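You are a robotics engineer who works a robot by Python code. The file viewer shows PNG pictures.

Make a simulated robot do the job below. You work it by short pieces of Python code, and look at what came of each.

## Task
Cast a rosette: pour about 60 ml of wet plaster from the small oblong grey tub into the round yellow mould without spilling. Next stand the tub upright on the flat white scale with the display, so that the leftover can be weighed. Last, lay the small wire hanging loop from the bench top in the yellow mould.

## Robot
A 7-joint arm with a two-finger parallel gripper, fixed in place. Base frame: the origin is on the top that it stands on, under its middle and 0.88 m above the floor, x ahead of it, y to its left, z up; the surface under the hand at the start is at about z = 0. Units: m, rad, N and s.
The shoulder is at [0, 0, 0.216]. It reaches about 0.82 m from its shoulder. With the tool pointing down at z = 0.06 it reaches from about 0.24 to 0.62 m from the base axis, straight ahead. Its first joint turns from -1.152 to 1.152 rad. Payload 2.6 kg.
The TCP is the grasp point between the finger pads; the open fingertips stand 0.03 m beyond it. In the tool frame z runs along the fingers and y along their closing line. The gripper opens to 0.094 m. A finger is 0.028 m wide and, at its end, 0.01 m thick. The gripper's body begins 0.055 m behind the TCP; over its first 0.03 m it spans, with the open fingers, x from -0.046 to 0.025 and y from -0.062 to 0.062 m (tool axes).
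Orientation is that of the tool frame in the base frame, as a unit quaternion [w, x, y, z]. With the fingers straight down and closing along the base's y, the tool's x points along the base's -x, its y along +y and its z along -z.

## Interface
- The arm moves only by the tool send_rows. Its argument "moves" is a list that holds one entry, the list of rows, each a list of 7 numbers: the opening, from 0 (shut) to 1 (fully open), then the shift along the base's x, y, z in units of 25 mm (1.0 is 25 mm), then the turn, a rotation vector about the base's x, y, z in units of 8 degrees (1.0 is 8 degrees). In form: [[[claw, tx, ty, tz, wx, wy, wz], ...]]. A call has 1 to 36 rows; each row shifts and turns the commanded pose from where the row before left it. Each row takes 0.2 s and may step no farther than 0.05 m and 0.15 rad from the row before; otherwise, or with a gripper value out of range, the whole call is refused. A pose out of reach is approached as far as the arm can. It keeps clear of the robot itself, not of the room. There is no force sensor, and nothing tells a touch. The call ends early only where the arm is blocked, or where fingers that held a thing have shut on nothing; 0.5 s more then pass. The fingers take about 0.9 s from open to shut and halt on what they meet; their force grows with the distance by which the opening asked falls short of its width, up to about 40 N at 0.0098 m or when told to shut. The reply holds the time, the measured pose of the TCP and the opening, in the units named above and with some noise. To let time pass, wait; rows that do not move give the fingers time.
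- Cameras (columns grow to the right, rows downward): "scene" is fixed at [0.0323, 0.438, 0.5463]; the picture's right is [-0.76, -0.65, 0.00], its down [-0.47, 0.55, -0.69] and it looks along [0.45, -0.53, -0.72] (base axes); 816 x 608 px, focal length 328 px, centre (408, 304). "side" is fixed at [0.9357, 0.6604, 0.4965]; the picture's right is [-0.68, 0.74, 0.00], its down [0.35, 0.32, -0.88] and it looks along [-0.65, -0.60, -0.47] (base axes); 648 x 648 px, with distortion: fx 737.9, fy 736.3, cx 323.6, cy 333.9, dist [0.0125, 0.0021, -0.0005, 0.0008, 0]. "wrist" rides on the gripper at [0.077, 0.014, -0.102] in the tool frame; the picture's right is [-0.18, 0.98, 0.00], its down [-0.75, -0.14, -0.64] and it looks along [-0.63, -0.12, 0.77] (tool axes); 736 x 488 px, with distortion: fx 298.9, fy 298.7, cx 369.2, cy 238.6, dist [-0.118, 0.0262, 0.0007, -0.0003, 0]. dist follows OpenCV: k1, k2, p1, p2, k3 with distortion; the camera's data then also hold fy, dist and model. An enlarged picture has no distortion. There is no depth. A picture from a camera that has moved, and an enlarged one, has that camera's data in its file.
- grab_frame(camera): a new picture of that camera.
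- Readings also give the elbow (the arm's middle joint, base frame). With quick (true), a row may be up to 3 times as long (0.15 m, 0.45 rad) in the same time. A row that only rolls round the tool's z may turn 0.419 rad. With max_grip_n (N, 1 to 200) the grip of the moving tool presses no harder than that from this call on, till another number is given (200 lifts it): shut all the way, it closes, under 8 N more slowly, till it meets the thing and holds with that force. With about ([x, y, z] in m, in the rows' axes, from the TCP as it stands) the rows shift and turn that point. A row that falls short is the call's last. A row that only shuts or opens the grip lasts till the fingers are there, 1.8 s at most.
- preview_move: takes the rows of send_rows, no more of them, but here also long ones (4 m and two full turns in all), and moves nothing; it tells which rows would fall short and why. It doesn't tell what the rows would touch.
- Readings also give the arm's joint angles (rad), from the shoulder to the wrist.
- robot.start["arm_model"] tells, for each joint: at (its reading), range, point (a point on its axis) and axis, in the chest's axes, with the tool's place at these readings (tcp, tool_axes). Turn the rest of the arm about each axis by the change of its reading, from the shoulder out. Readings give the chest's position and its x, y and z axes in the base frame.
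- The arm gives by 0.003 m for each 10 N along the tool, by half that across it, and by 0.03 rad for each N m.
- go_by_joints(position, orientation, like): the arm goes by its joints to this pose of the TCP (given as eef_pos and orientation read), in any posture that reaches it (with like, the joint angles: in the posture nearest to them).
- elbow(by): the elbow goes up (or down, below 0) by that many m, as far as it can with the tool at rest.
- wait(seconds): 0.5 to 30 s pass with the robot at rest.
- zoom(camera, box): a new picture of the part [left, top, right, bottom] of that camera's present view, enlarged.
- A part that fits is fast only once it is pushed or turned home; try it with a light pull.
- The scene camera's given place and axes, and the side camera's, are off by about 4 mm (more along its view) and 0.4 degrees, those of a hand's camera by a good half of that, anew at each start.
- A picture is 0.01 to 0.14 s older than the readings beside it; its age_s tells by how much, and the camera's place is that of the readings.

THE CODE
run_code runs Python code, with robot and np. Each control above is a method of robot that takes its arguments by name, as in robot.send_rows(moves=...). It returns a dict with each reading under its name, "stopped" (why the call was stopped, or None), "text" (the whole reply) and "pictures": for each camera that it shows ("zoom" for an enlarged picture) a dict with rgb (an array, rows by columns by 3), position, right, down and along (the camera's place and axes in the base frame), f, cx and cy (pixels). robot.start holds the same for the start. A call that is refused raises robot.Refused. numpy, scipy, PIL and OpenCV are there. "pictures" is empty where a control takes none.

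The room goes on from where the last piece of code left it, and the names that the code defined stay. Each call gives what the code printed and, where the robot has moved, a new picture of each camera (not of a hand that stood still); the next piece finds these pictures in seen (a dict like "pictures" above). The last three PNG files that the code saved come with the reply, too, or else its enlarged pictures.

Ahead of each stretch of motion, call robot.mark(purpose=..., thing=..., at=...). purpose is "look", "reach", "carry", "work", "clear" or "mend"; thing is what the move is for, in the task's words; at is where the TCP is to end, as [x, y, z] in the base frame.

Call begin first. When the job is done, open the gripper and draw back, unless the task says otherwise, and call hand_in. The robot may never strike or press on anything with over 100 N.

Request:
begin()

```text
The code runs in /workdir/runs/start0.
time_s: 0.0
eef_pos: [0.2341, 0.2955, 0.3366]
orientation: [0.0, 0.0, 1.0, 0.0]
width: 0.094
joint angles: [-0.864, 0.124, 0.04, 1.485, -0.595, 1.859, 0.314]
elbow: [0.0439, 0.054, 0.5208]
chest position: [0.0004, 0.0003, 0.2163]
chest axes: [[1.0, 0.0, 0.0], [0.0, 1.0, 0.0], [0.0, 0.0, 1.0]]
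at 0 s; pictures: scene, wrist, side
```

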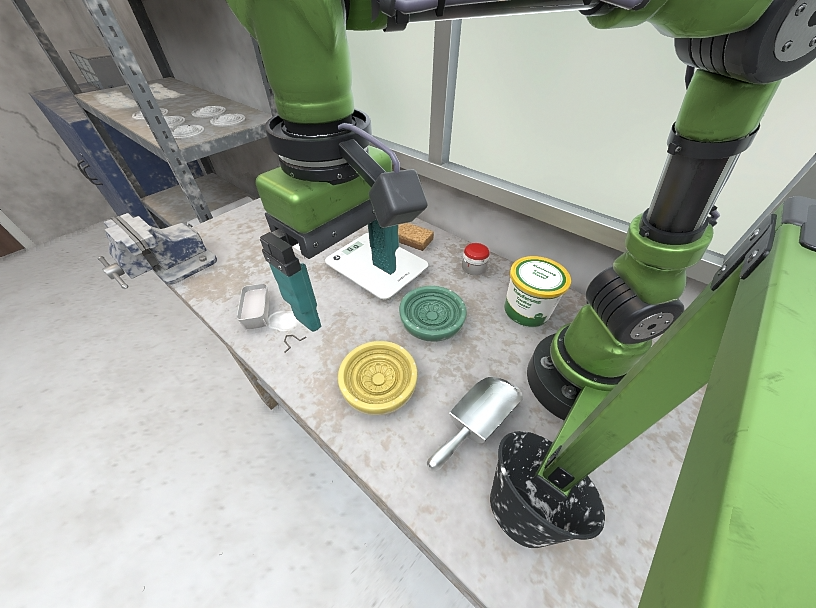

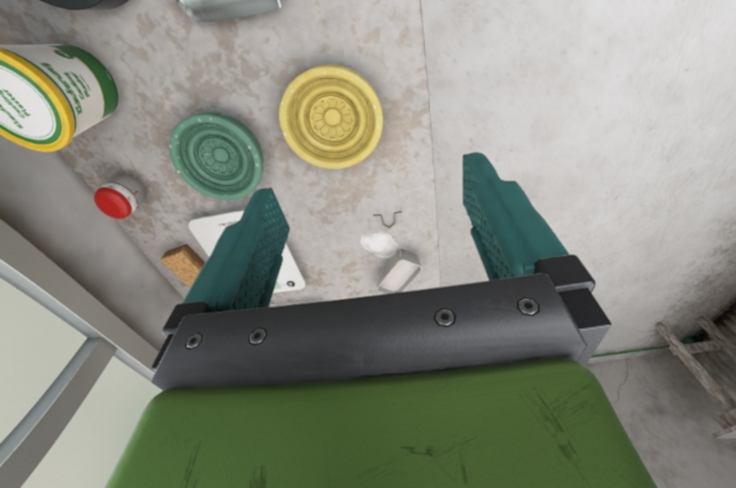

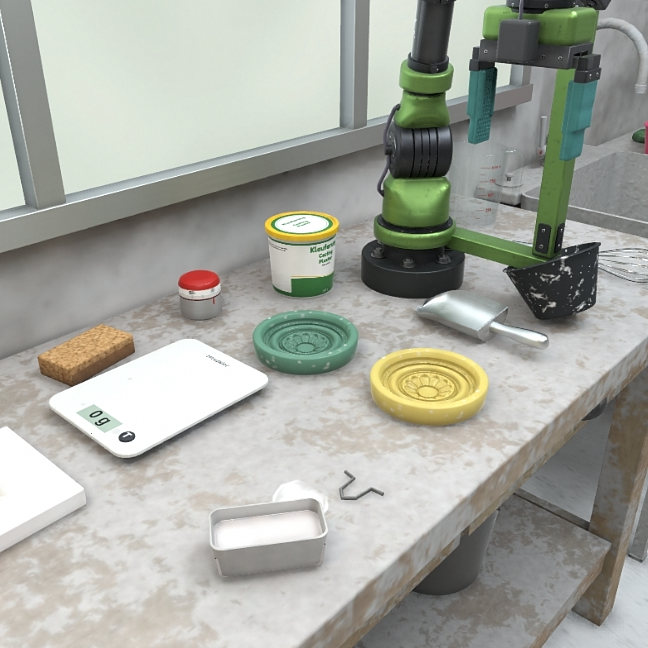

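```python
import json
print(robot.start.keys())
print(robot.start['arm_model'])
for k,v in robot.start['pictures'].items():
    print(k,{a:b for a,b in v.items() if a!='rgb'})
z1=robot.zoom(camera='side',box=[190,450,400,600])
z2=robot.zoom(camera='scene',box=[220,265,330,365])
z3=robot.zoom(camera='wrist',box=[340,195,450,300])
for z in (z1,z2,z3): print({a:(b if a!='rgb' else b.shape) for a,b in z['pictures']['zoom'].items()})
```

```text
dict_keys(['stopped', 'text', 'time_s', 'eef_pos', 'orientation', 'width', 'joint angles', 'elbow', 'chest position', 'chest axes', 'pictures', 'arm_model'])
{'at': [-0.86464, 0.12374, 0.03979, 1.48458, -0.59498, 1.8586, 0.31433], 'range': [[-1.11701, 1.11701], [-1.46608, 2.05949], [-2.56563, 2.56563], [0.03491, 2.56563], [-2.86234, 2.86234], [-2.86234, 2.86234], [-3.00197, 3.00197]], 'point': [[0.0, 0.0, -0.116], [0.0, 0.0, 0.0], [0.0074, 0.0087, 0.0923], [0.0419, 0.0508, 0.3042], [0.1039, 0.1294, 0.3283], [0.2341, 0.295, 0.3204], [0.2341, 0.295, 0.2554]], 'axis': [[0.0, 0.0, -1.0], [-0.7609, 0.6489, 0.0], [0.0801, 0.0939, 0.9924], [-0.7859, 0.6183, 0.0049], [0.6178, 0.7855, -0.0374], [-0.2676, 0.8235, -0.5002], [0.0001, 0.0, -1.0]], 'slides': [False, False, False, False, False, False, False], 'tcp': [0.2341, 0.295, 0.1204], 'tool_axes': [[-1.0, 0.0, -0.0001], [0.0, 1.0, 0.0], [0.0001, 0.0, -1.0]]}
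scene {'position': array([0.0323, 0.438 , 0.5463]), 'right': array([-0.764 , -0.6453,  0.    ]), 'down': array([-0.4663,  0.5521, -0.6911]), 'along': array([ 0.446 , -0.528 , -0.7227]), 'f': 328.4, 'cx': 408.0, 'cy': 304.0, 'age_s': 0.025}
wrist {'position': array([0.1583, 0.3081, 0.439 ]), 'right': array([ 0.1846,  0.9828, -0.0016]), 'down': array([ 0.7535, -0.1406,  0.6422]), 'along': array([ 0.6309, -0.1199, -0.7666]), 'f': 298.9, 'cx': 369.2, 'cy': 238.6, 'fy': 298.7, 'dist': array([-0.118 ,  0.0262,  0.0007, -0.0003,  0.    ]), 'model': 'radial', 'age_s': 0.04}
side {'position': array([0.9357, 0.6604, 0.4965]), 'right': array([-0.6759,  0.737 ,  0.    ]), 'down': array([ 0.3456,  0.3169, -0.8832]), 'along': array([-0.651 , -0.597 , -0.4689]), 'f': 737.9, 'cx': 323.6, 'cy': 333.9, 'fy': 736.3, 'dist': array([ 0.0125,  0.0021, -0.0005,  0.0008,  0.    ]), 'model': 'radial', 'age_s': 0.056}
{'position': array([0.9357, 0.6604, 0.4965]), 'right': array([-0.6759,  0.737 ,  0.    ]), 'down': array([ 0.3456,  0.3169, -0.8832]), 'along': array([-0.651 , -0.597 , -0.4689]), 'f': 2277.7, 'cx': 412.1, 'cy': -266.8, 'age_s': 0.056, 'rgb': (648, 648, 3)}
{'position': array([0.0323, 0.438 , 0.5463]), 'right': array([-0.764 , -0.6453,  0.    ]), 'down': array([-0.4663,  0.5521, -0.6911]), 'along': array([ 0.446 , -0.528 , -0.7227]), 'f': 1996.9, 'cx': 1216.6, 'cy': 237.1, 'age_s': 0.025, 'rgb': (608, 816, 3)}
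{'position': array([0.1583, 0.3081, 0.439 ]), 'right': array([ 0.1846,  0.9828, -0.0016]), 'down': array([ 0.7535, -0.1406,  0.6422]), 'along': array([ 0.6309, -0.1199, -0.7666]), 'f': 1367.0, 'cx': 247.7, 'cy': 201.7, 'age_s': 0.04, 'rgb': (486, 736, 3)}
at 0 s; pictures: 002_zoom.png, 003_zoom.png, 004_zoom.png
```

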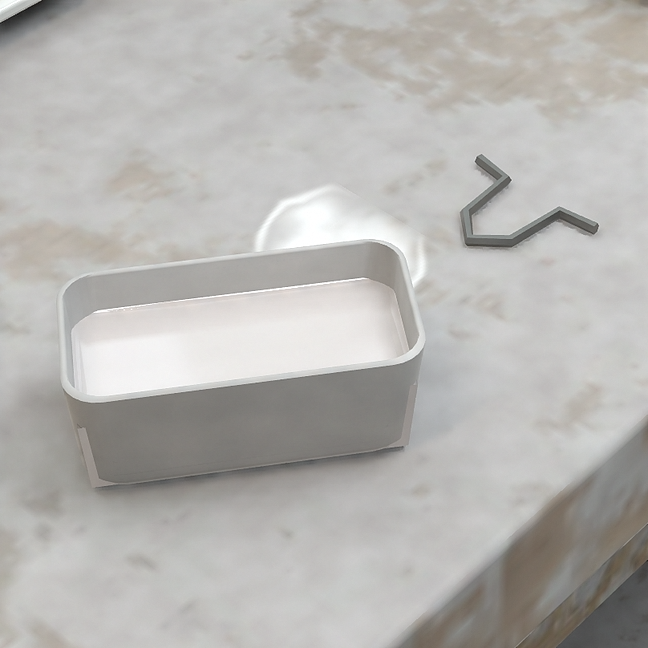

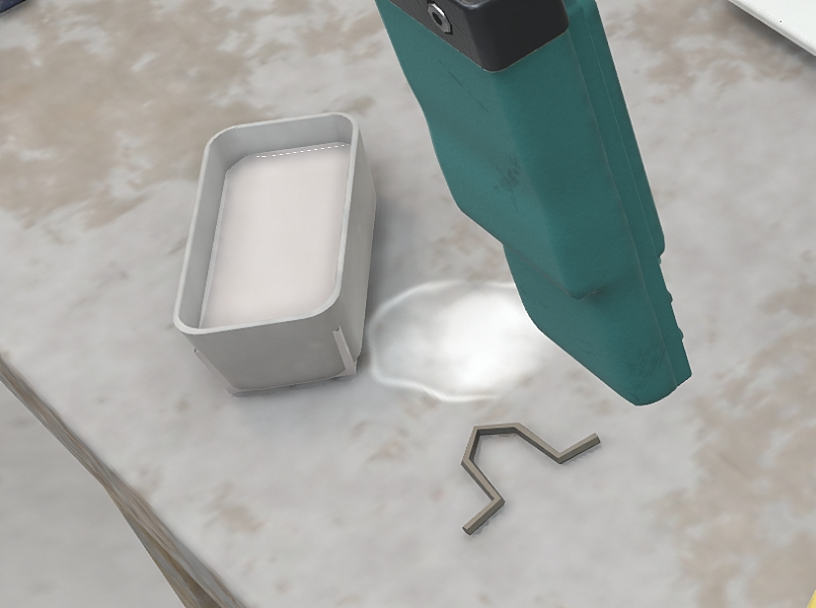

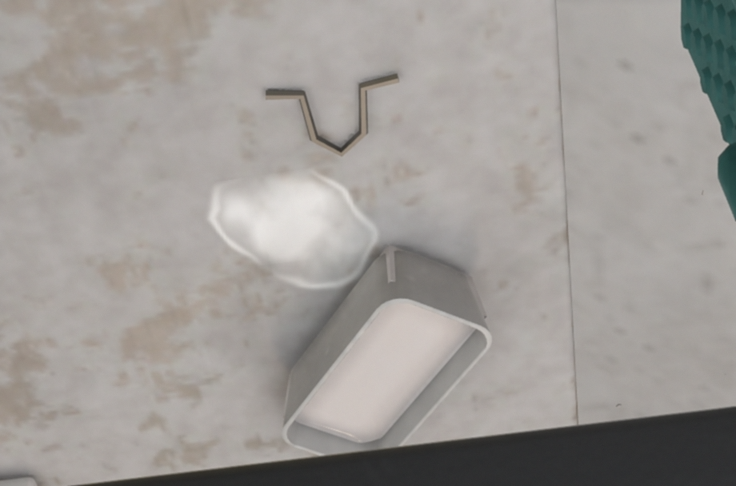

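```python
import cv2
from PIL import Image
from scipy.spatial.transform import Rotation as R
from scipy.optimize import least_squares
def ray(c,u,v):
    fy=c.get('fy',c['f'])
    if 'dist' in c:
        K=np.array([[c['f'],0,c['cx']],[0,fy,c['cy']],[0,0,1]])
        x,y=cv2.undistortPoints(np.array([[[u,v]]],float),K,np.array(c['dist'],float))[0,0]
    else:
        x,y=(u-c['cx'])/c['f'],(v-c['cy'])/fy
    d=c['along']+x*c['right']+y*c['down']
    return np.array(c['position']),d/np.linalg.norm(d)
def onz(c,u,v,z=0):
    p,d=ray(c,u,v); return p+d*(z-p[2])/d[2]
def proj(c,P):
    P=np.atleast_2d(P)-c['position']
    X=np.stack([P@c['right'],P@c['down'],P@c['along']],1)
    fy=c.get('fy',c['f'])
    K=np.array([[c['f'],0,c['cx']],[0,fy,c['cy']],[0,0,1]])
    o,_=cv2.projectPoints(X,np.zeros(3),np.zeros(3),K,np.array(c.get('dist',np.zeros(5)),float))
    return o[:,0]
def tri(*obs):
    A=np.zeros((3,3));b=np.zeros(3);rs=[ray(*o) for o in obs]
    for p,d in rs:
        M=np.eye(3)-np.outer(d,d);A+=M;b+=M@p
    X=np.linalg.solve(A,b)
    return X,[float(np.linalg.norm(np.cross(X-p,d))) for p,d in rs]
def Z(cam,box): return robot.zoom(camera=cam,box=box)['pictures']['zoom']
np.set_printoptions(precision=4,suppress=True)
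A1,A2,A3=[z['pictures']['zoom'] for z in (z1,z2,z3)]
S0=robot.start['pictures']
loop_obs=[((478,159),(598,437),(266,94)),((506,179),(561,458),(302,94)),((465,213),(517,428),(314,138)),((469,241),(477,430),(341,151)),((513,240),(466,462),(364,132)),((559,212),(500,502),(363,87)),((597,228),(466,530),(398,77))]
for a,b,c in loop_obs:
    print(tri((A1,*a),(A2,*b),(A3,*c)), onz(A1,*a,0.002),onz(A2,*b,0.002),onz(A3,*c,0.002))
T1=Z('side',[203,475,335,607]);T2=Z('scene',[205,260,305,360]);T3=Z('wrist',[360,230,440,310])
```

```text
(array([0.4645, 0.2559, 0.0046]), [0.003008428545980055, 0.0045139469399453, 0.0015506887089080954]) [0.4631 0.2576 0.002 ] [0.4694 0.2505 0.002 ] [0.4652 0.2569 0.002 ]
(array([0.4666, 0.2699, 0.005 ]), [0.0032965786277612684, 0.004608533638711437, 0.001346516575732361]) [0.4647 0.2716 0.002 ] [0.4718 0.2643 0.002 ] [0.4678 0.2708 0.002 ]
(array([0.4889, 0.2712, 0.0047]), [0.0031206550181886268, 0.004328626246495583, 0.0012427476195957146]) [0.4873 0.273  0.002 ] [0.494  0.2661 0.002 ] [0.49   0.2721 0.002 ]
(array([0.4981, 0.2809, 0.0044]), [0.0033756594325430435, 0.004815848593290088, 0.001547087572692661]) [0.4969 0.2831 0.002 ] [0.5038 0.2755 0.002 ] [0.4986 0.2818 0.002 ]
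(array([0.4891, 0.2916, 0.0054]), [0.003607800458156732, 0.004572805327365228, 0.0010337226161895397]) [0.4868 0.2934 0.002 ] [0.4951 0.2862 0.002 ] [0.4907 0.2922 0.002 ]
(array([0.4676, 0.2938, 0.0047]), [0.0031829686562198714, 0.004253475287548711, 0.0010995618653741033]) [0.4658 0.2956 0.002 ] [0.4723 0.2888 0.002 ] [0.4689 0.2947 0.002 ]
(array([0.4657, 0.308 , 0.0051]), [0.0034746862670551612, 0.004516502674862683, 0.0011974112166810004]) [0.4636 0.3099 0.002 ] [0.4714 0.303  0.002 ] [0.4667 0.3086 0.002 ]
at 0 s; pictures: 005_zoom.png, 006_zoom.png, 007_zoom.png
```

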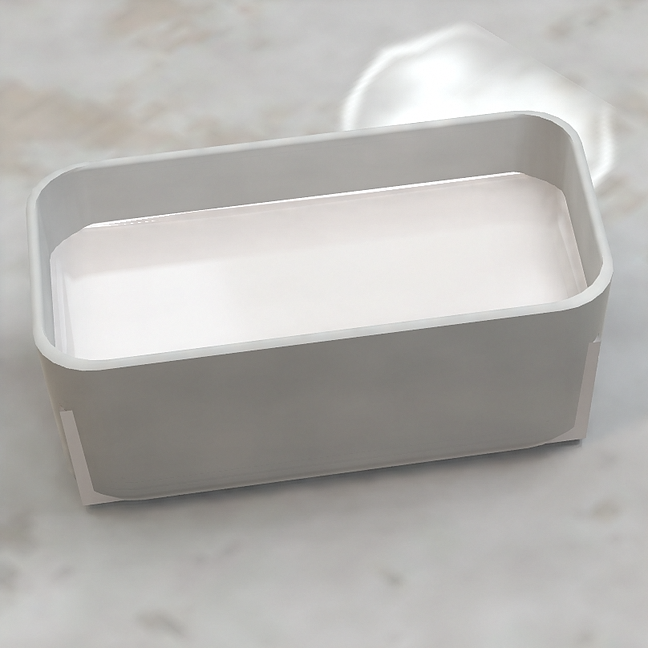

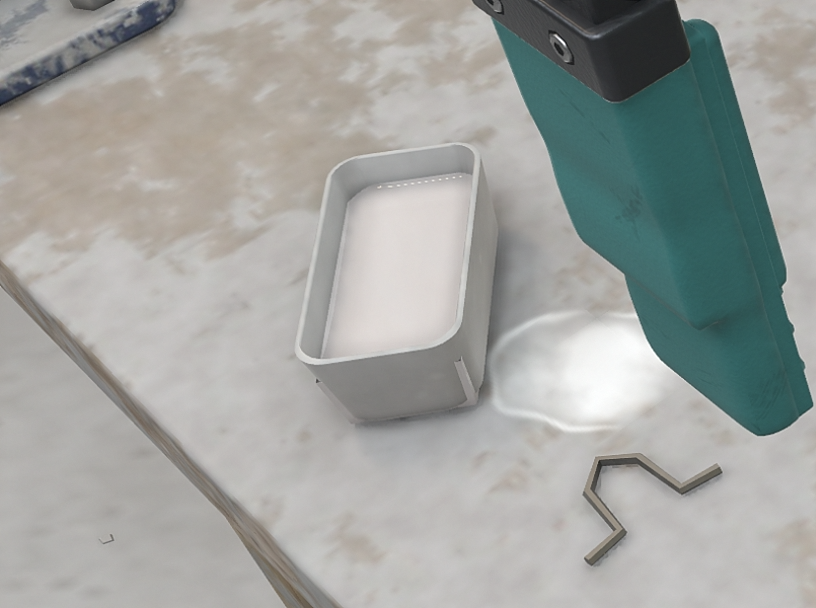

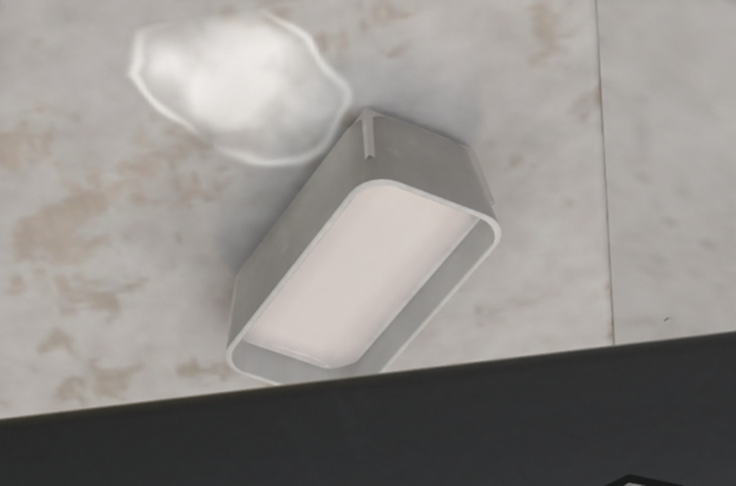

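```python
M1=Z('side',[360,315,500,455]);M2=Z('scene',[320,335,440,425]);M3=Z('wrist',[245,58,420,174])
```

```text
at 0 s; pictures: 008_zoom.png, 009_zoom.png, 010_zoom.png
```

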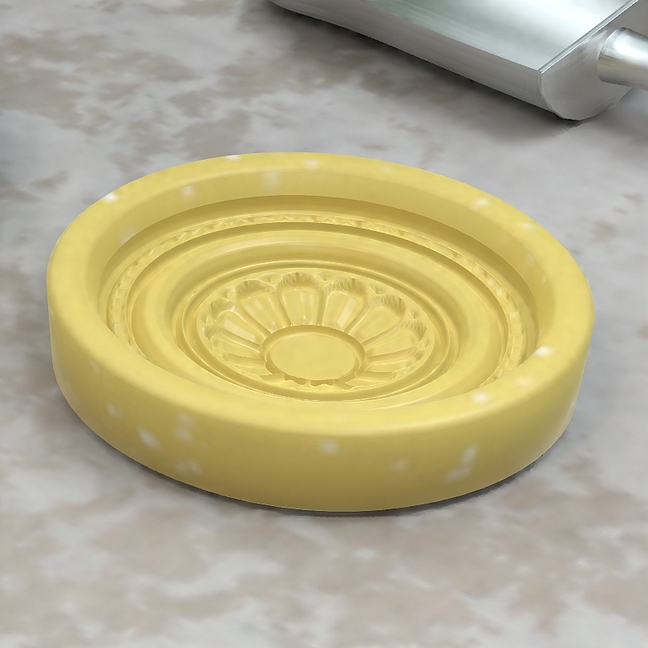

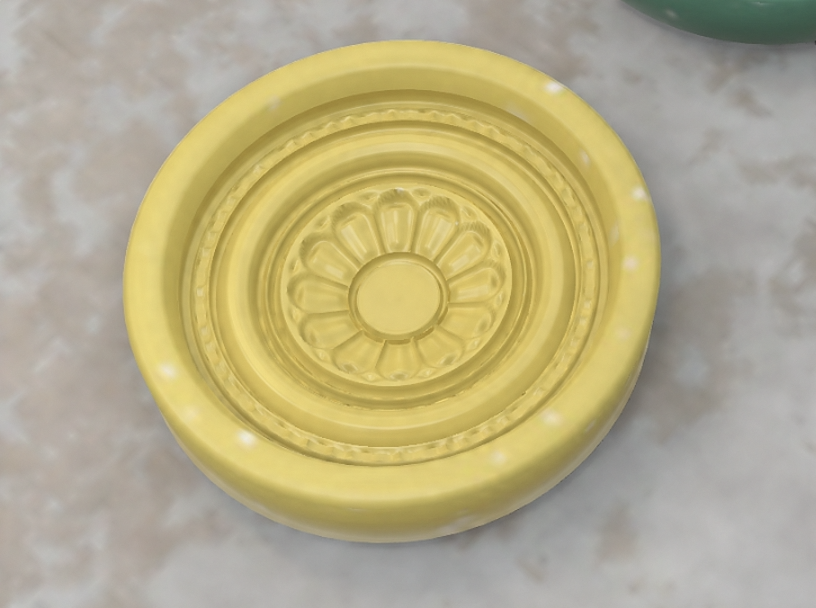

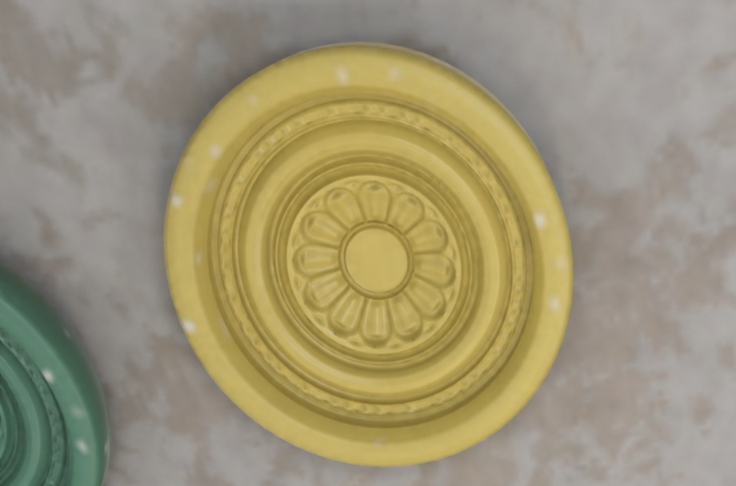

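```python
C1=Z('side',[40,280,280,520]);C2=Z('scene',[315,215,445,312]);C3=Z('wrist',[155,195,320,305])
```

```text
at 0 s; pictures: 011_zoom.png, 012_zoom.png, 013_zoom.png
```

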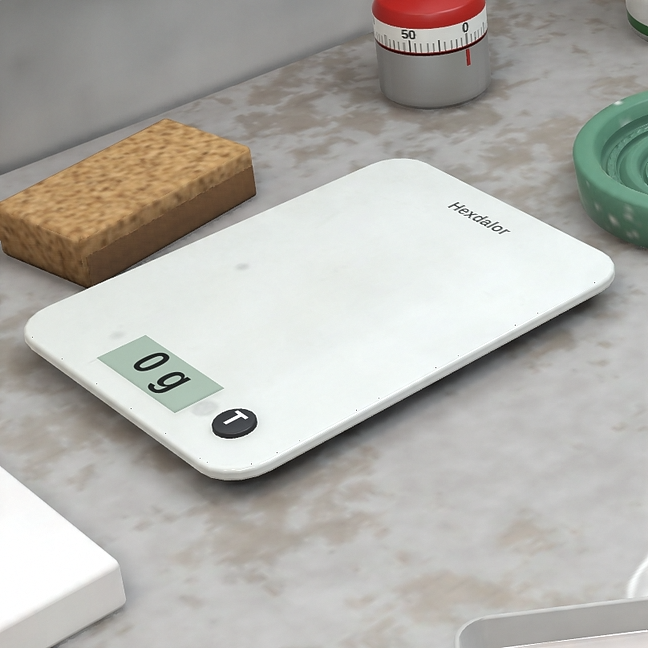

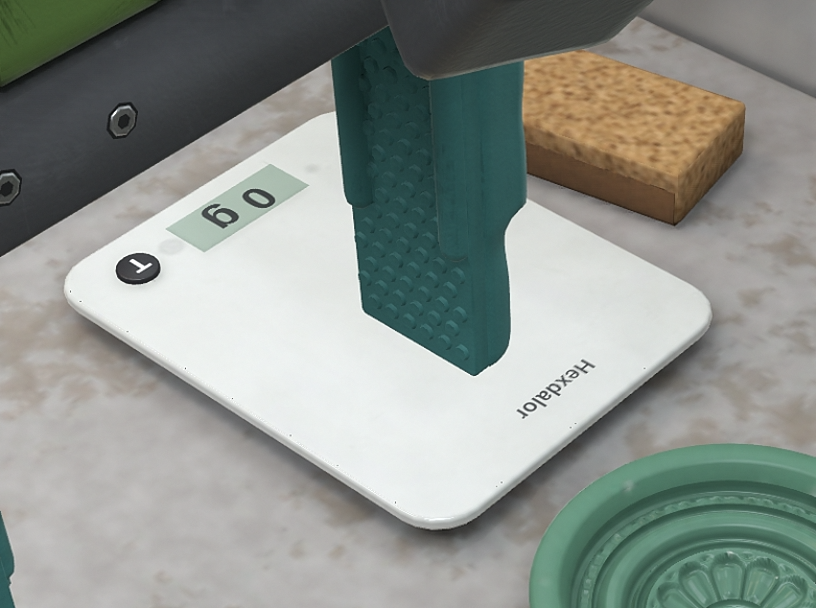

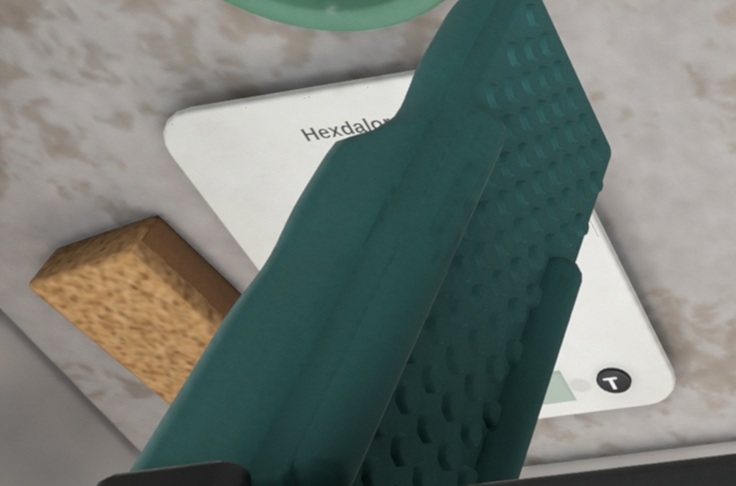

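```python
G1=Z('side',[440,0,630,190]);G2=Z('scene',[200,130,480,340]);G3=Z('wrist',[140,130,630,420])
```

```text
at 0 s; pictures: 014_zoom.png, 015_zoom.png, 016_zoom.png
```

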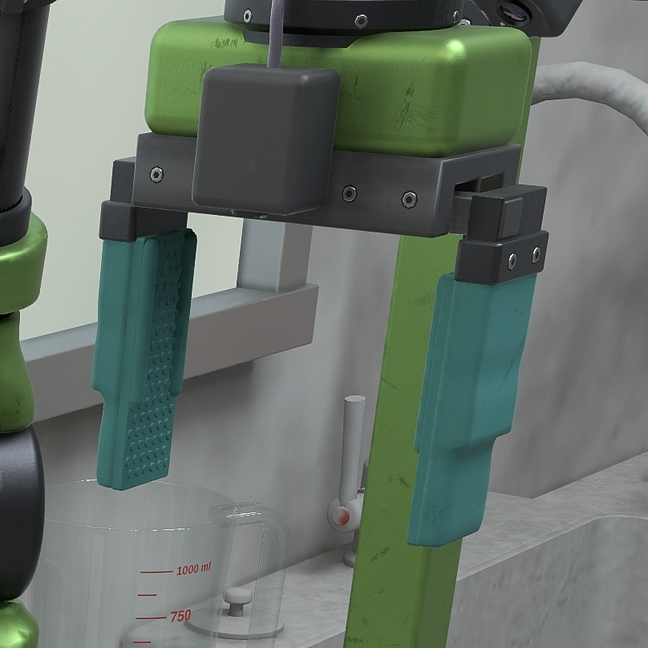

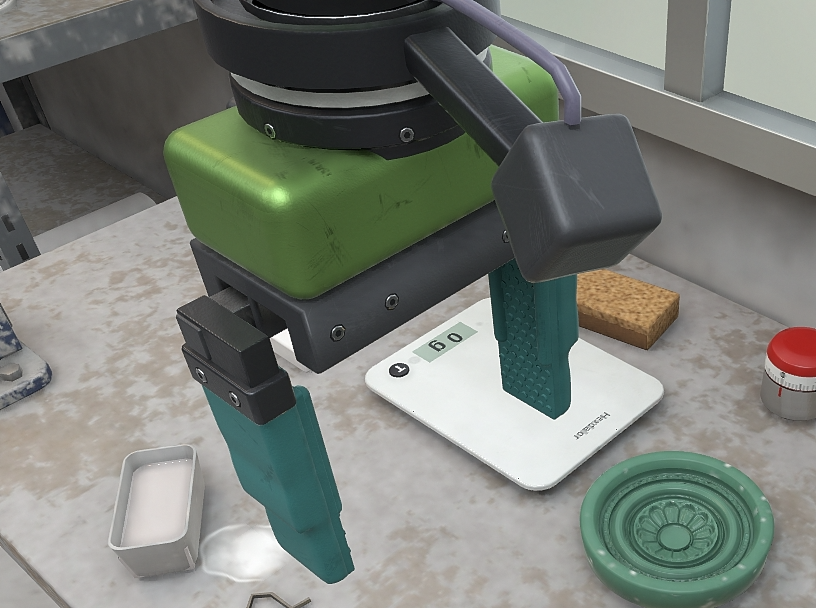

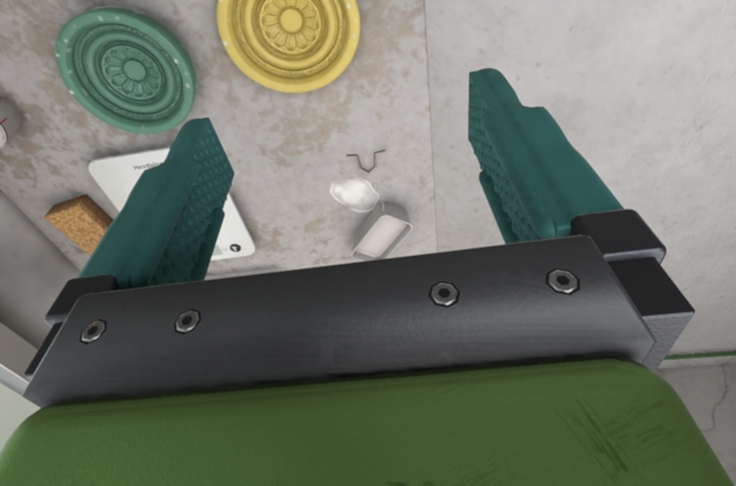

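```python
camid={}
for c in (A1,T1,M1,C1,G1): c['id']='side'
for c in (A2,T2,M2,C2,G2): c['id']='scene'
for c in (A3,T3,M3,C3,G3): c['id']='wrist'
pts={}
for i,(a,b,c) in enumerate(loop_obs): pts['loop%d'%i]=[(A1,*a),(A2,*b),(A3,*c)]
for i,(a,b,c) in enumerate(zip([(111,197),(234,158),(311,163),(481,203),(525,226),(543,351),(480,398),(313,356)],
   [(555,88),(639,193),(631,263),(551,418),(499,458),(246,438),(167,371),(398,298)],
   [(188,326),(177,201),(215,150),(342,75),(394,74),(541,219),(555,303),(376,259)])): pts['m%d'%i]=[(M1,*a),(M2,*b),(M3,*c)]
pts['T']=[(C1,234,421),(C2,138,267),(C3,614,381)]
for i,(a,b) in enumerate(zip([(97,358),(146,335),(224,388),(175,412)],[(271,164),(308,185),(204,252),(165,227)])): pts['d%d'%i]=[(C1,*a),(C2,*b)]
pts['d3'].append((C3,577,400))
pts['sp']=[(C1,256,194),(C2,675,225),(C3,158,216)]
pts['lq0t']=[(T1,599,340),(T2,316,380),(T3,494,203)]
pts['lq0b']=[(T1,585,438),(T2,355,423),(T3,470,147)]
pts['lq1t']=[(T2,460,360),(T3,369,157)]
pts['lq1b']=[(T2,476,403),(T3,367,110)]
pts['f0']=[(G1,122,490),(C2,364,311),(G3,233,172)]
pts['f1']=[(G1,167,475),(C2,475,376),(G3,208,118)]
pts['f2']=[(G1,408,544),(G3,468,139)]
pts['f3']=[(G2,353,570),(G3,470,71)]
pts['s0']=[(G2,338,333),(G3,563,281)]
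pts['s1']=[(G2,392,301),(G3,444,294)]
known={'f0':[0.2341+.0125,0.2953-.047,0.3066],'f1':[0.2341-.0125,0.2953-.047,0.3066],'f2':[0.2341+.0125,0.2953+.047,0.3066],'f3':[0.2341-.0125,0.2953+.047,0.3066]}
def adj(c,d):
    Rm=R.from_rotvec(d[3:]).as_matrix(); o=dict(c)
    o['position']=c['position']+d[:3]
    for k in('right','down','along'): o[k]=Rm@c[k]
    return o
names=list(pts); ids=['side','scene','wrist']
def res(x):
    D={k:x[6*i:6*i+6] for i,k in enumerate(ids)}; P=x[18:].reshape(-1,3); r=[]
    for k in ids:
        s=0.6 if k=='wrist' else 1
        r+=list(D[k][:3]/(0.003*s))+list(D[k][3:]/(0.005*s))
    for n,p in zip(names,P):
        for c,u,v in pts[n]:
            r+=list((proj(adj(c,D[c['id']]),p)[0]-[u,v])/(3 if n[0]=='f' else 1.5))
        if n in known: r+=list((p-known[n])/0.001)
        if n.startswith('loop'): r.append((p[2]-0.002)/0.003)
    zs=np.array([p[2] for n,p in zip(names,P) if n in('m0','m1','m2','m3','m4','m5','m6')]); r+=list((zs-zs.mean())/0.0007)
    return np.array(r)
x0=np.r_[np.zeros(18),np.concatenate([tri(*pts[n])[0] for n in names])]
sol=least_squares(res,x0,x_scale=0.001)
D={k:sol.x[6*i:6*i+6] for i,k in enumerate(ids)};print(D,sol.cost)
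PP=dict(zip(names,sol.x[18:].reshape(-1,3)))
for n in names: print(n,PP[n],[np.round(proj(adj(c,D[c['id']]),PP[n])[0]-[u,v],1).tolist() for c,u,v in pts[n]])
```

```text
{'side': array([-0.0004,  0.0001, -0.0013,  0.    ,  0.0011,  0.0008]), 'scene': array([ 0.0013,  0.0005, -0.0013,  0.0055,  0.0077,  0.0059]), 'wrist': array([-0.0028,  0.0024, -0.0014, -0.0004, -0.0023, -0.0019])} 15.679563230405869
loop0 [0.4632 0.2583 0.0019] [[0.8, 0.4], [0.0, 0.0], [-0.8, 0.7]]
loop1 [0.4652 0.2723 0.0023] [[0.1, -0.0], [-0.5, 0.2], [-0.7, -0.0]]
loop2 [0.4875 0.2737 0.002 ] [[0.6, 0.4], [0.1, -0.9], [-0.1, -0.3]]
loop3 [0.4968 0.2834 0.0018] [[-0.0, -0.1], [0.3, 0.6], [0.1, 0.7]]
loop4 [0.4877 0.2941 0.0028] [[-0.7, -0.3], [-0.1, 0.1], [0.5, -0.5]]
loop5 [0.4661 0.2962 0.0021] [[0.3, 0.2], [-0.5, -0.7], [-0.5, -0.7]]
loop6 [0.4643 0.3104 0.0025] [[-0.5, -0.2], [0.3, 0.6], [0.4, 0.4]]
m0 [0.2819 0.1647 0.0285] [[-0.6, -0.4], [-0.1, -0.4], [0.9, -1.0]]
m1 [0.2412 0.1764 0.0286] [[-0.9, -0.6], [-0.5, 0.7], [0.1, -0.4]]
m2 [0.2289 0.1944 0.0286] [[0.0, -0.1], [-0.1, 0.3], [-0.2, 0.3]]
m3 [0.2156 0.2417 0.0285] [[-0.5, -0.2], [-0.3, -0.1], [0.3, -0.5]]
m4 [0.2184 0.258  0.0285] [[0.6, 0.6], [0.3, -1.2], [0.4, -0.5]]
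m5 [0.2698 0.2957 0.0288] [[-0.1, 0.1], [-0.2, 0.5], [-0.6, 0.2]]
m6 [0.2989 0.2958 0.0285] [[0.4, 0.1], [0.4, -0.1], [0.0, 0.5]]
m7 [0.2793 0.233  0.0047] [[0.3, 0.1], [0.9, 0.1], [0.5, 1.0]]
T [0.5947 0.0569 0.0192] [[0.7, 0.8], [0.2, -0.2], [-0.5, 0.8]]
d0 [ 0.6067 -0.0277  0.0174] [[0.0, 0.0], [0.0, -0.0]]
d1 [ 0.5832 -0.027   0.018 ] [[-0.0, -0.0], [-0.0, 0.0]]
d2 [0.5831 0.032  0.0179] [[0.2, 0.2], [0.1, -0.3]]
d3 [0.6067 0.032  0.0182] [[0.1, 0.0], [0.2, 0.9], [-0.2, 1.2]]
sp [ 0.4616 -0.1244  0.0011] [[-0.2, -0.2], [0.0, 0.1], [0.1, -0.1]]
lq0t [0.5758 0.3325 0.0276] [[0.1, 0.0], [-0.0, 0.6], [-0.4, 0.6]]
lq0b [0.5754 0.3285 0.0009] [[-0.6, -0.3], [0.5, 1.0], [1.0, 0.4]]
lq1t [0.5481 0.2956 0.027 ] [[-0.6, -0.8], [-0.2, -0.9]]
lq1b [0.5498 0.2966 0.0034] [[-0.4, -0.5], [-0.2, -0.6]]
f0 [0.2474 0.2477 0.3069] [[1.8, -0.1], [0.8, 0.6], [1.1, -0.1]]
f1 [0.2212 0.2474 0.3067] [[1.0, 0.7], [-1.2, -0.5], [0.6, -0.7]]
f2 [0.2473 0.3425 0.3069] [[-0.8, -0.6], [-0.1, -3.2]]
f3 [0.2213 0.3428 0.3064] [[0.8, -0.3], [-0.5, 1.2]]
s0 [0.2105 0.334  0.4005] [[-0.1, -0.3], [0.0, -0.2]]
s1 [0.2105 0.3163 0.4006] [[0.1, 0.2], [-0.0, 0.1]]
at 0 s; pictures: none, as the robot has not moved
```

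```python
def cal(c,k=None): return adj(c,D[k or c['id']])
t1,t2,t3=cal(T1),cal(T2),cal(T3)
def ortho(c,center,z,half,n=800,yaw=0):
    g=np.linspace(-half,half,n);a,b=np.meshgrid(g,-g)
    ex=np.array([np.cos(yaw),np.sin(yaw)]);ey=np.array([-ex[1],ex[0]])
    P=np.c_[center[0]+a.ravel()*ex[0]+b.ravel()*ey[0],center[1]+a.ravel()*ex[1]+b.ravel()*ey[1],np.full(n*n,z)]
    uv=proj(c,P).reshape(n,n,2).astype(np.float32)
    return cv2.remap(np.ascontiguousarray(c['rgb']),uv[...,0],uv[...,1],cv2.INTER_CUBIC)
rim={0:[(100,162),(300,137),(500,114),(562,124),(590,195),(607,262),(590,294),(540,309),(300,338),(100,365),(44,345),(36,280),(32,210),(60,172)],
1:[(400,151),(440,146),(472,147),(475,190),(466,270),(459,320),(450,340),(400,352),(340,360),(303,358),(300,335),(314,255),(327,185),(338,165)],
2:[(380,182),(420,195),(470,212),(497,230),(470,268),(400,352),(330,219),(280,281),(240,333),(229,355),(250,375)]}
def sdf(p,L,W,r):
    q=np.abs(p)-[L/2-r,W/2-r]
    return np.linalg.norm(np.maximum(q,0))+min(q.max(),0)-r
def rr(x):
    cx,cy,z,yaw,L,W,r=x;o=[]
    for i,c in enumerate((t1,t2,t3)):
        for u,v in rim[i]:
            p=onz(c,u,v,z)[:2]-[cx,cy]
            p=np.array([p[0]*np.cos(yaw)+p[1]*np.sin(yaw),-p[0]*np.sin(yaw)+p[1]*np.cos(yaw)])
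            o.append(sdf(p,L,W,r)*1000)
    return o
s=least_squares(rr,[.6,.29,.045,-.65,.1,.05,.01],x_scale=[.001,.001,.001,.02,.001,.001,.001]);print(s.x,np.round(s.fun,1))
tub=s.x
ims=[ortho(c,tub[:2],tub[2],0.06,600,tub[3])[120:480] for c in (t1,t2,t3)]
ims2=[ortho(c,tub[:2],0.0275,0.06,600,tub[3])[120:480] for c in (t1,t2,t3)]
Image.fromarray(np.hstack([np.vstack(ims),np.vstack(ims2)])).save('o1.png')
Rt=R.from_rotvec([0,0,tub[3]]).as_matrix()
for n in ('lq0t','lq0b','lq1t','lq1b'): print(n,Rt.T@(PP[n]-[tub[0],tub[1],0]))
for uv,z in(((61,412),.0275),((83,505),.001),((585,438),.001),((599,340),.0275)): print(Rt.T@(onz(t1,*uv,z)-[tub[0],tub[1],0]))
m1,m2,m3=cal(M1),cal(M2),cal(M3)
Image.fromarray(np.hstack([ortho(c,PP['m7'][:2],0.0285,0.08,480) for c in (m1,m2,m3)])).save('o2.png')
c1=cal(C1)
Image.fromarray(ortho(c1,[0.52,0.0],0.018,0.15,600)).save('o3.png')
```

```text
[ 0.5993  0.2848  0.0391 -0.6467  0.1009  0.0522  0.0099] [ 0.2  0.4  0.1 -0.2 -0.  -0.2 -0.4  0.1 -0.4 -0.2  0.3  0.4  0.2 -0.1
 -0.1 -0.4 -0.4 -0.2 -0.3 -0.9  1.3  0.9  0.3  0.4  0.3  0.4  0.3  0.3
 -0.6 -0.9 -0.4 -0.1 -0.8  0.2  0.1  0.6  0.5 -0.6 -0. ]
lq0t [-0.0475  0.0239  0.0276]
lq0b [-0.0454  0.0205  0.0009]
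lq1t [-0.0473 -0.0222  0.027 ]
lq1b [-0.0466 -0.0204  0.0034]
[0.0483 0.024  0.0275]
[0.0459 0.0204 0.001 ]
[-0.0455  0.0206  0.001 ]
[-0.0475  0.0237  0.0275]
at 0 s; pictures: o1.png, o2.png, o3.png
```

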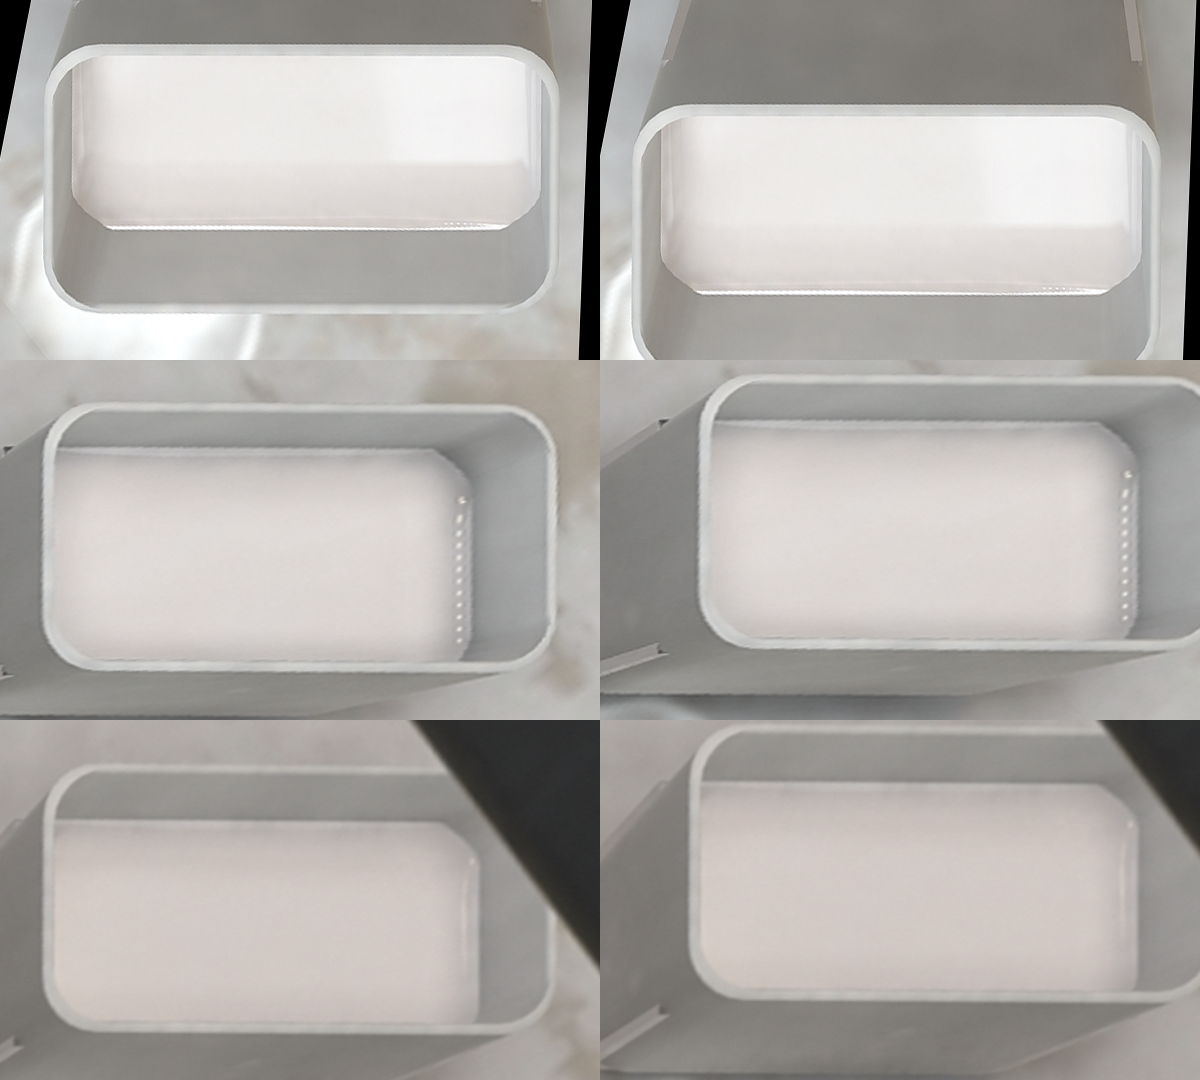

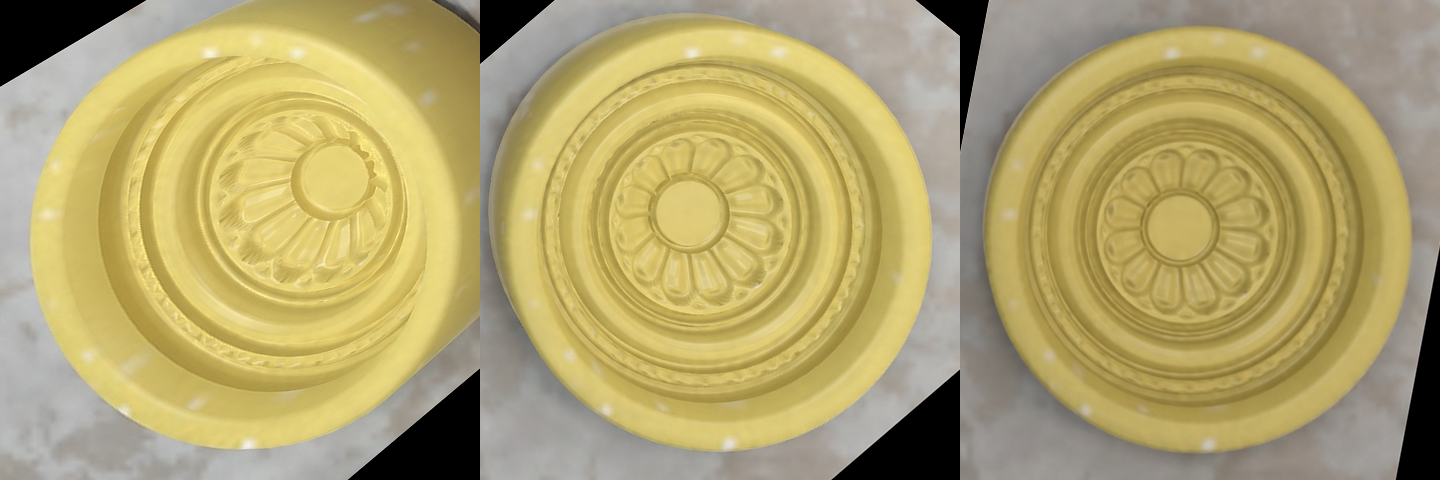

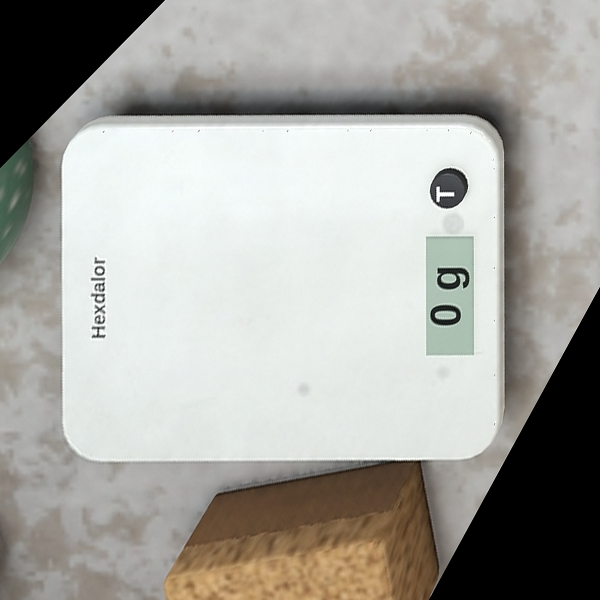

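```python
sc,sd=cal(S0['scene'],'scene'),cal(S0['side'],'side')
print('post low',tri((sc,560,478),(sd,543,238)))
print('scoop handle end',tri((sc,431,464),(sd,547,342)))
print('bucket rim',[onz(sc,*uv,0.09) for uv in((505,437),(603,520),(520,505))])
print('vice',onz(sc,215,262,0),onz(sc,165,284,0),'slab',onz(sd,86,503,0),onz(sd,0,551,0))
print('green mould',tri((sc,433,315),(sd,305,347)))
am=robot.start['arm_model']
def fk(q,allp=False):
    Rm=np.eye(3);t=np.zeros(3);P=[]
    for i in range(7):
        a=np.array(am['axis'][i]);a/=np.linalg.norm(a);p=np.array(am['point'][i])
        P.append(Rm@p+t+[0,0,.2163])
        Ri=R.from_rotvec(a*(q[i]-am['at'][i])).as_matrix()
        t=Rm@(p-Ri@p)+t;Rm=Rm@Ri
    o=(Rm@np.array(am['tcp'])+t+[0,0,.2163],R.from_matrix(Rm@np.array(am['tool_axes']).T))
    return (o+(np.array(P),)) if allp else o
R0=R.from_quat([0,1,0,0])
def q2R(q): return R.from_quat([q[1],q[2],q[3],q[0]])
def ori(head,lean): return R.from_rotvec([0,0,head])*R.from_rotvec([0,-lean,0])*R0
def rows_from(poses,p0,r0):
    rows=[]
    for g,p,r in poses:
        rows.append([float(g),*((np.array(p)-p0)/0.025).tolist(),*((r*r0.inv()).as_rotvec()/np.radians(8)).tolist()]);p0=np.array(p);r0=r
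    return rows
cur_p=np.array(robot.start['eef_pos']);cur_r=q2R(robot.start['orientation'])
hd=tub[3];Ld=np.array([np.cos(hd),np.sin(hd),0])
mould=np.array([0.2793,0.233,0.0285])
for a in (35,40,45):
    lean=np.radians(a)
    pg=np.array([tub[0],tub[1],0.039])
    print(a,ori(hd,lean).as_matrix()[:,2])
    h2=np.radians(-80);L2=np.array([np.cos(h2),np.sin(h2),0])
    ps=[(1,pg+[0,0,.06]-Ld*.04,ori(hd,lean)),(1,pg,ori(hd,lean)),(1,pg+[0,0,.05],ori(hd,lean)),(1,mould-L2*.05+[0,0,.05],ori(h2,lean)),(1,mould-L2*.042+[0,0,.068],ori(h2,lean-np.radians(38))),(1,mould-L2*.05+[0,0,.05],ori(h2,lean)),(1,[.495,.002,.06],ori(h2,lean))]
    r=robot.preview_move(moves=[rows_from(ps,cur_p,cur_r)]);print(r['text'])
print(r.keys())
```

```text
post low (array([-0.0278,  0.2186,  0.1131]), [0.009543923934324556, 0.00954392393432461])
scoop handle end (array([0.1095, 0.2976, 0.0325]), [0.002655313360041243, 0.0026553133600412844])
bucket rim [array([0.0457, 0.217 , 0.09  ]), array([-0.0901,  0.2285,  0.09  ]), array([-0.0086,  0.278 ,  0.09  ])]
vice [0.84   0.2602 0.    ] [0.8523 0.3797 0.    ] slab [0.6738 0.0985 0.    ] [ 0.7628  0.0987 -0.    ]
green mould (array([0.2992, 0.0419, 0.005 ]), [0.0001803692559033894, 0.00018036925590338742])
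35 [ 0.4577 -0.3456 -0.8192]
every row is in reach
40 [ 0.513  -0.3873 -0.766 ]
every row is in reach
45 [ 0.5643 -0.4261 -0.7071]
every row is in reach
dict_keys(['stopped', 'text', 'every row is in reach', 'pictures'])
at 0 s; pictures: scene, wrist, side
```

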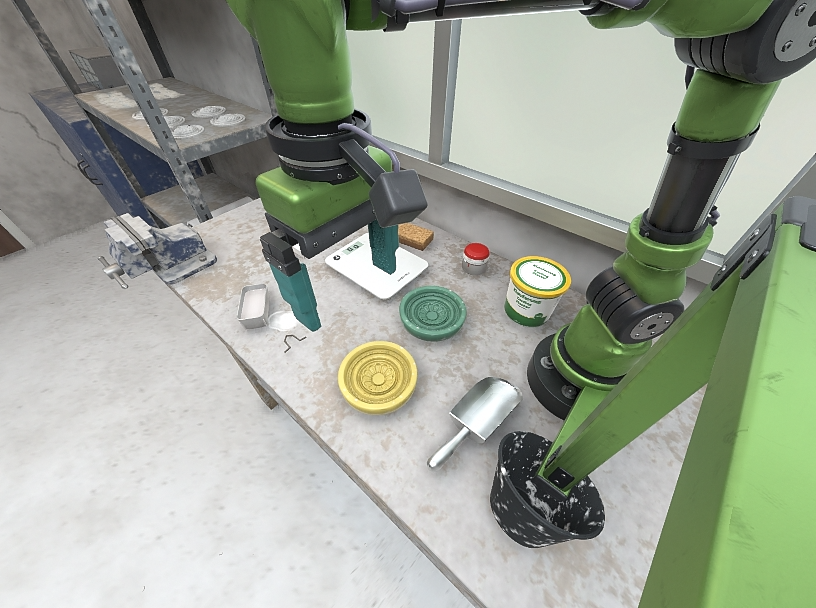

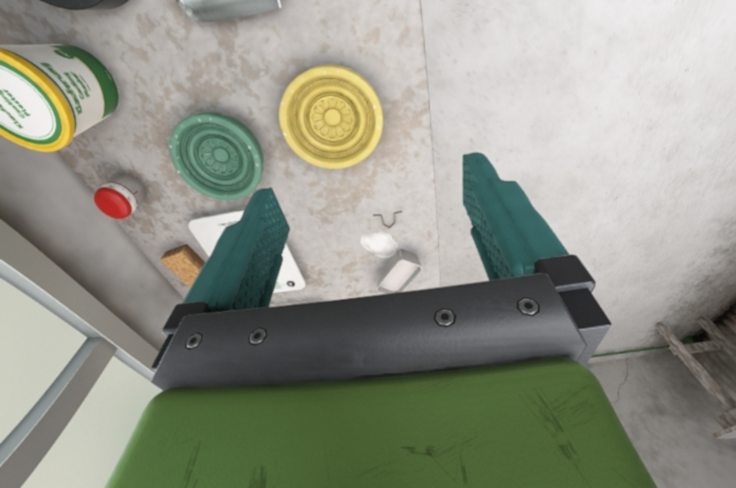

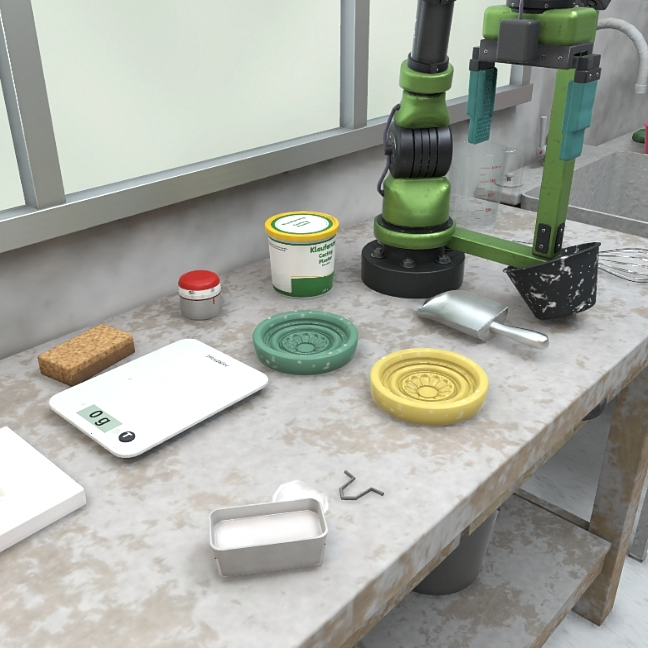

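```python
def ss(t): return t*t*(3-2*t)
def mj(t): return t**3*(10-15*t+6*t*t)
def bez(P,s):
    P=[np.array(p,float) for p in P]
    while len(P)>1: P=[a*(1-s)+b*s for a,b in zip(P[:-1],P[1:])]
    return P[0]
def go(poses,**kw):
    global cur_p,cur_r,last
    last=robot.send_rows(moves=[rows_from(poses,cur_p,cur_r)],**kw)
    cur_p,cur_r=np.array(poses[-1][1]),poses[-1][2]
    print(last['text'])
    print('err',np.array(last['eef_pos'])-cur_p,np.degrees((q2R(last['orientation'])*cur_r.inv()).as_rotvec()))
    return last
lean=np.radians(43)
pg=np.array([tub[0],tub[1],0.038])
pre=pg+[0,0,.055]-Ld*.04
robot.mark(purpose='reach',thing='small oblong grey tub',at=pg.tolist())
N=15;p0=cur_p.copy()
poses=[(1,bez([p0,pre+[0,0,.10]-Ld*.08,pre],ss(i/N)),ori(hd*ss(i/N),lean*ss(i/N))) for i in range(1,N+1)]
print(np.abs(np.linalg.norm(np.array(rows_from(poses,cur_p,cur_r))[:,1:4],axis=1)).max())
go(poses)
```

```text
1.8238289339820672
time_s: 3.4
eef_pos: [0.5673, 0.3077, 0.0922]
orientation: [0.348, 0.294, 0.883, -0.114]
width: 0.094
joint angles: [-0.822, 1.204, -0.354, 0.698, -0.819, 1.326, 1.159]
elbow: [0.2095, 0.2111, 0.3022]
joints allow a turn about the tool's z of: [1.92, -4.189]
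chest position: [0.0004, 0.0003, 0.2163]
chest axes: [[1.0, 0.0, 0.0], [0.0, 1.0, 0.0], [0.0, 0.0, 1.0]]
err [-0.     -0.0012 -0.0008] [ 0.1769 -0.0792  0.2989]
at 3 s; pictures: scene, wrist, side
```

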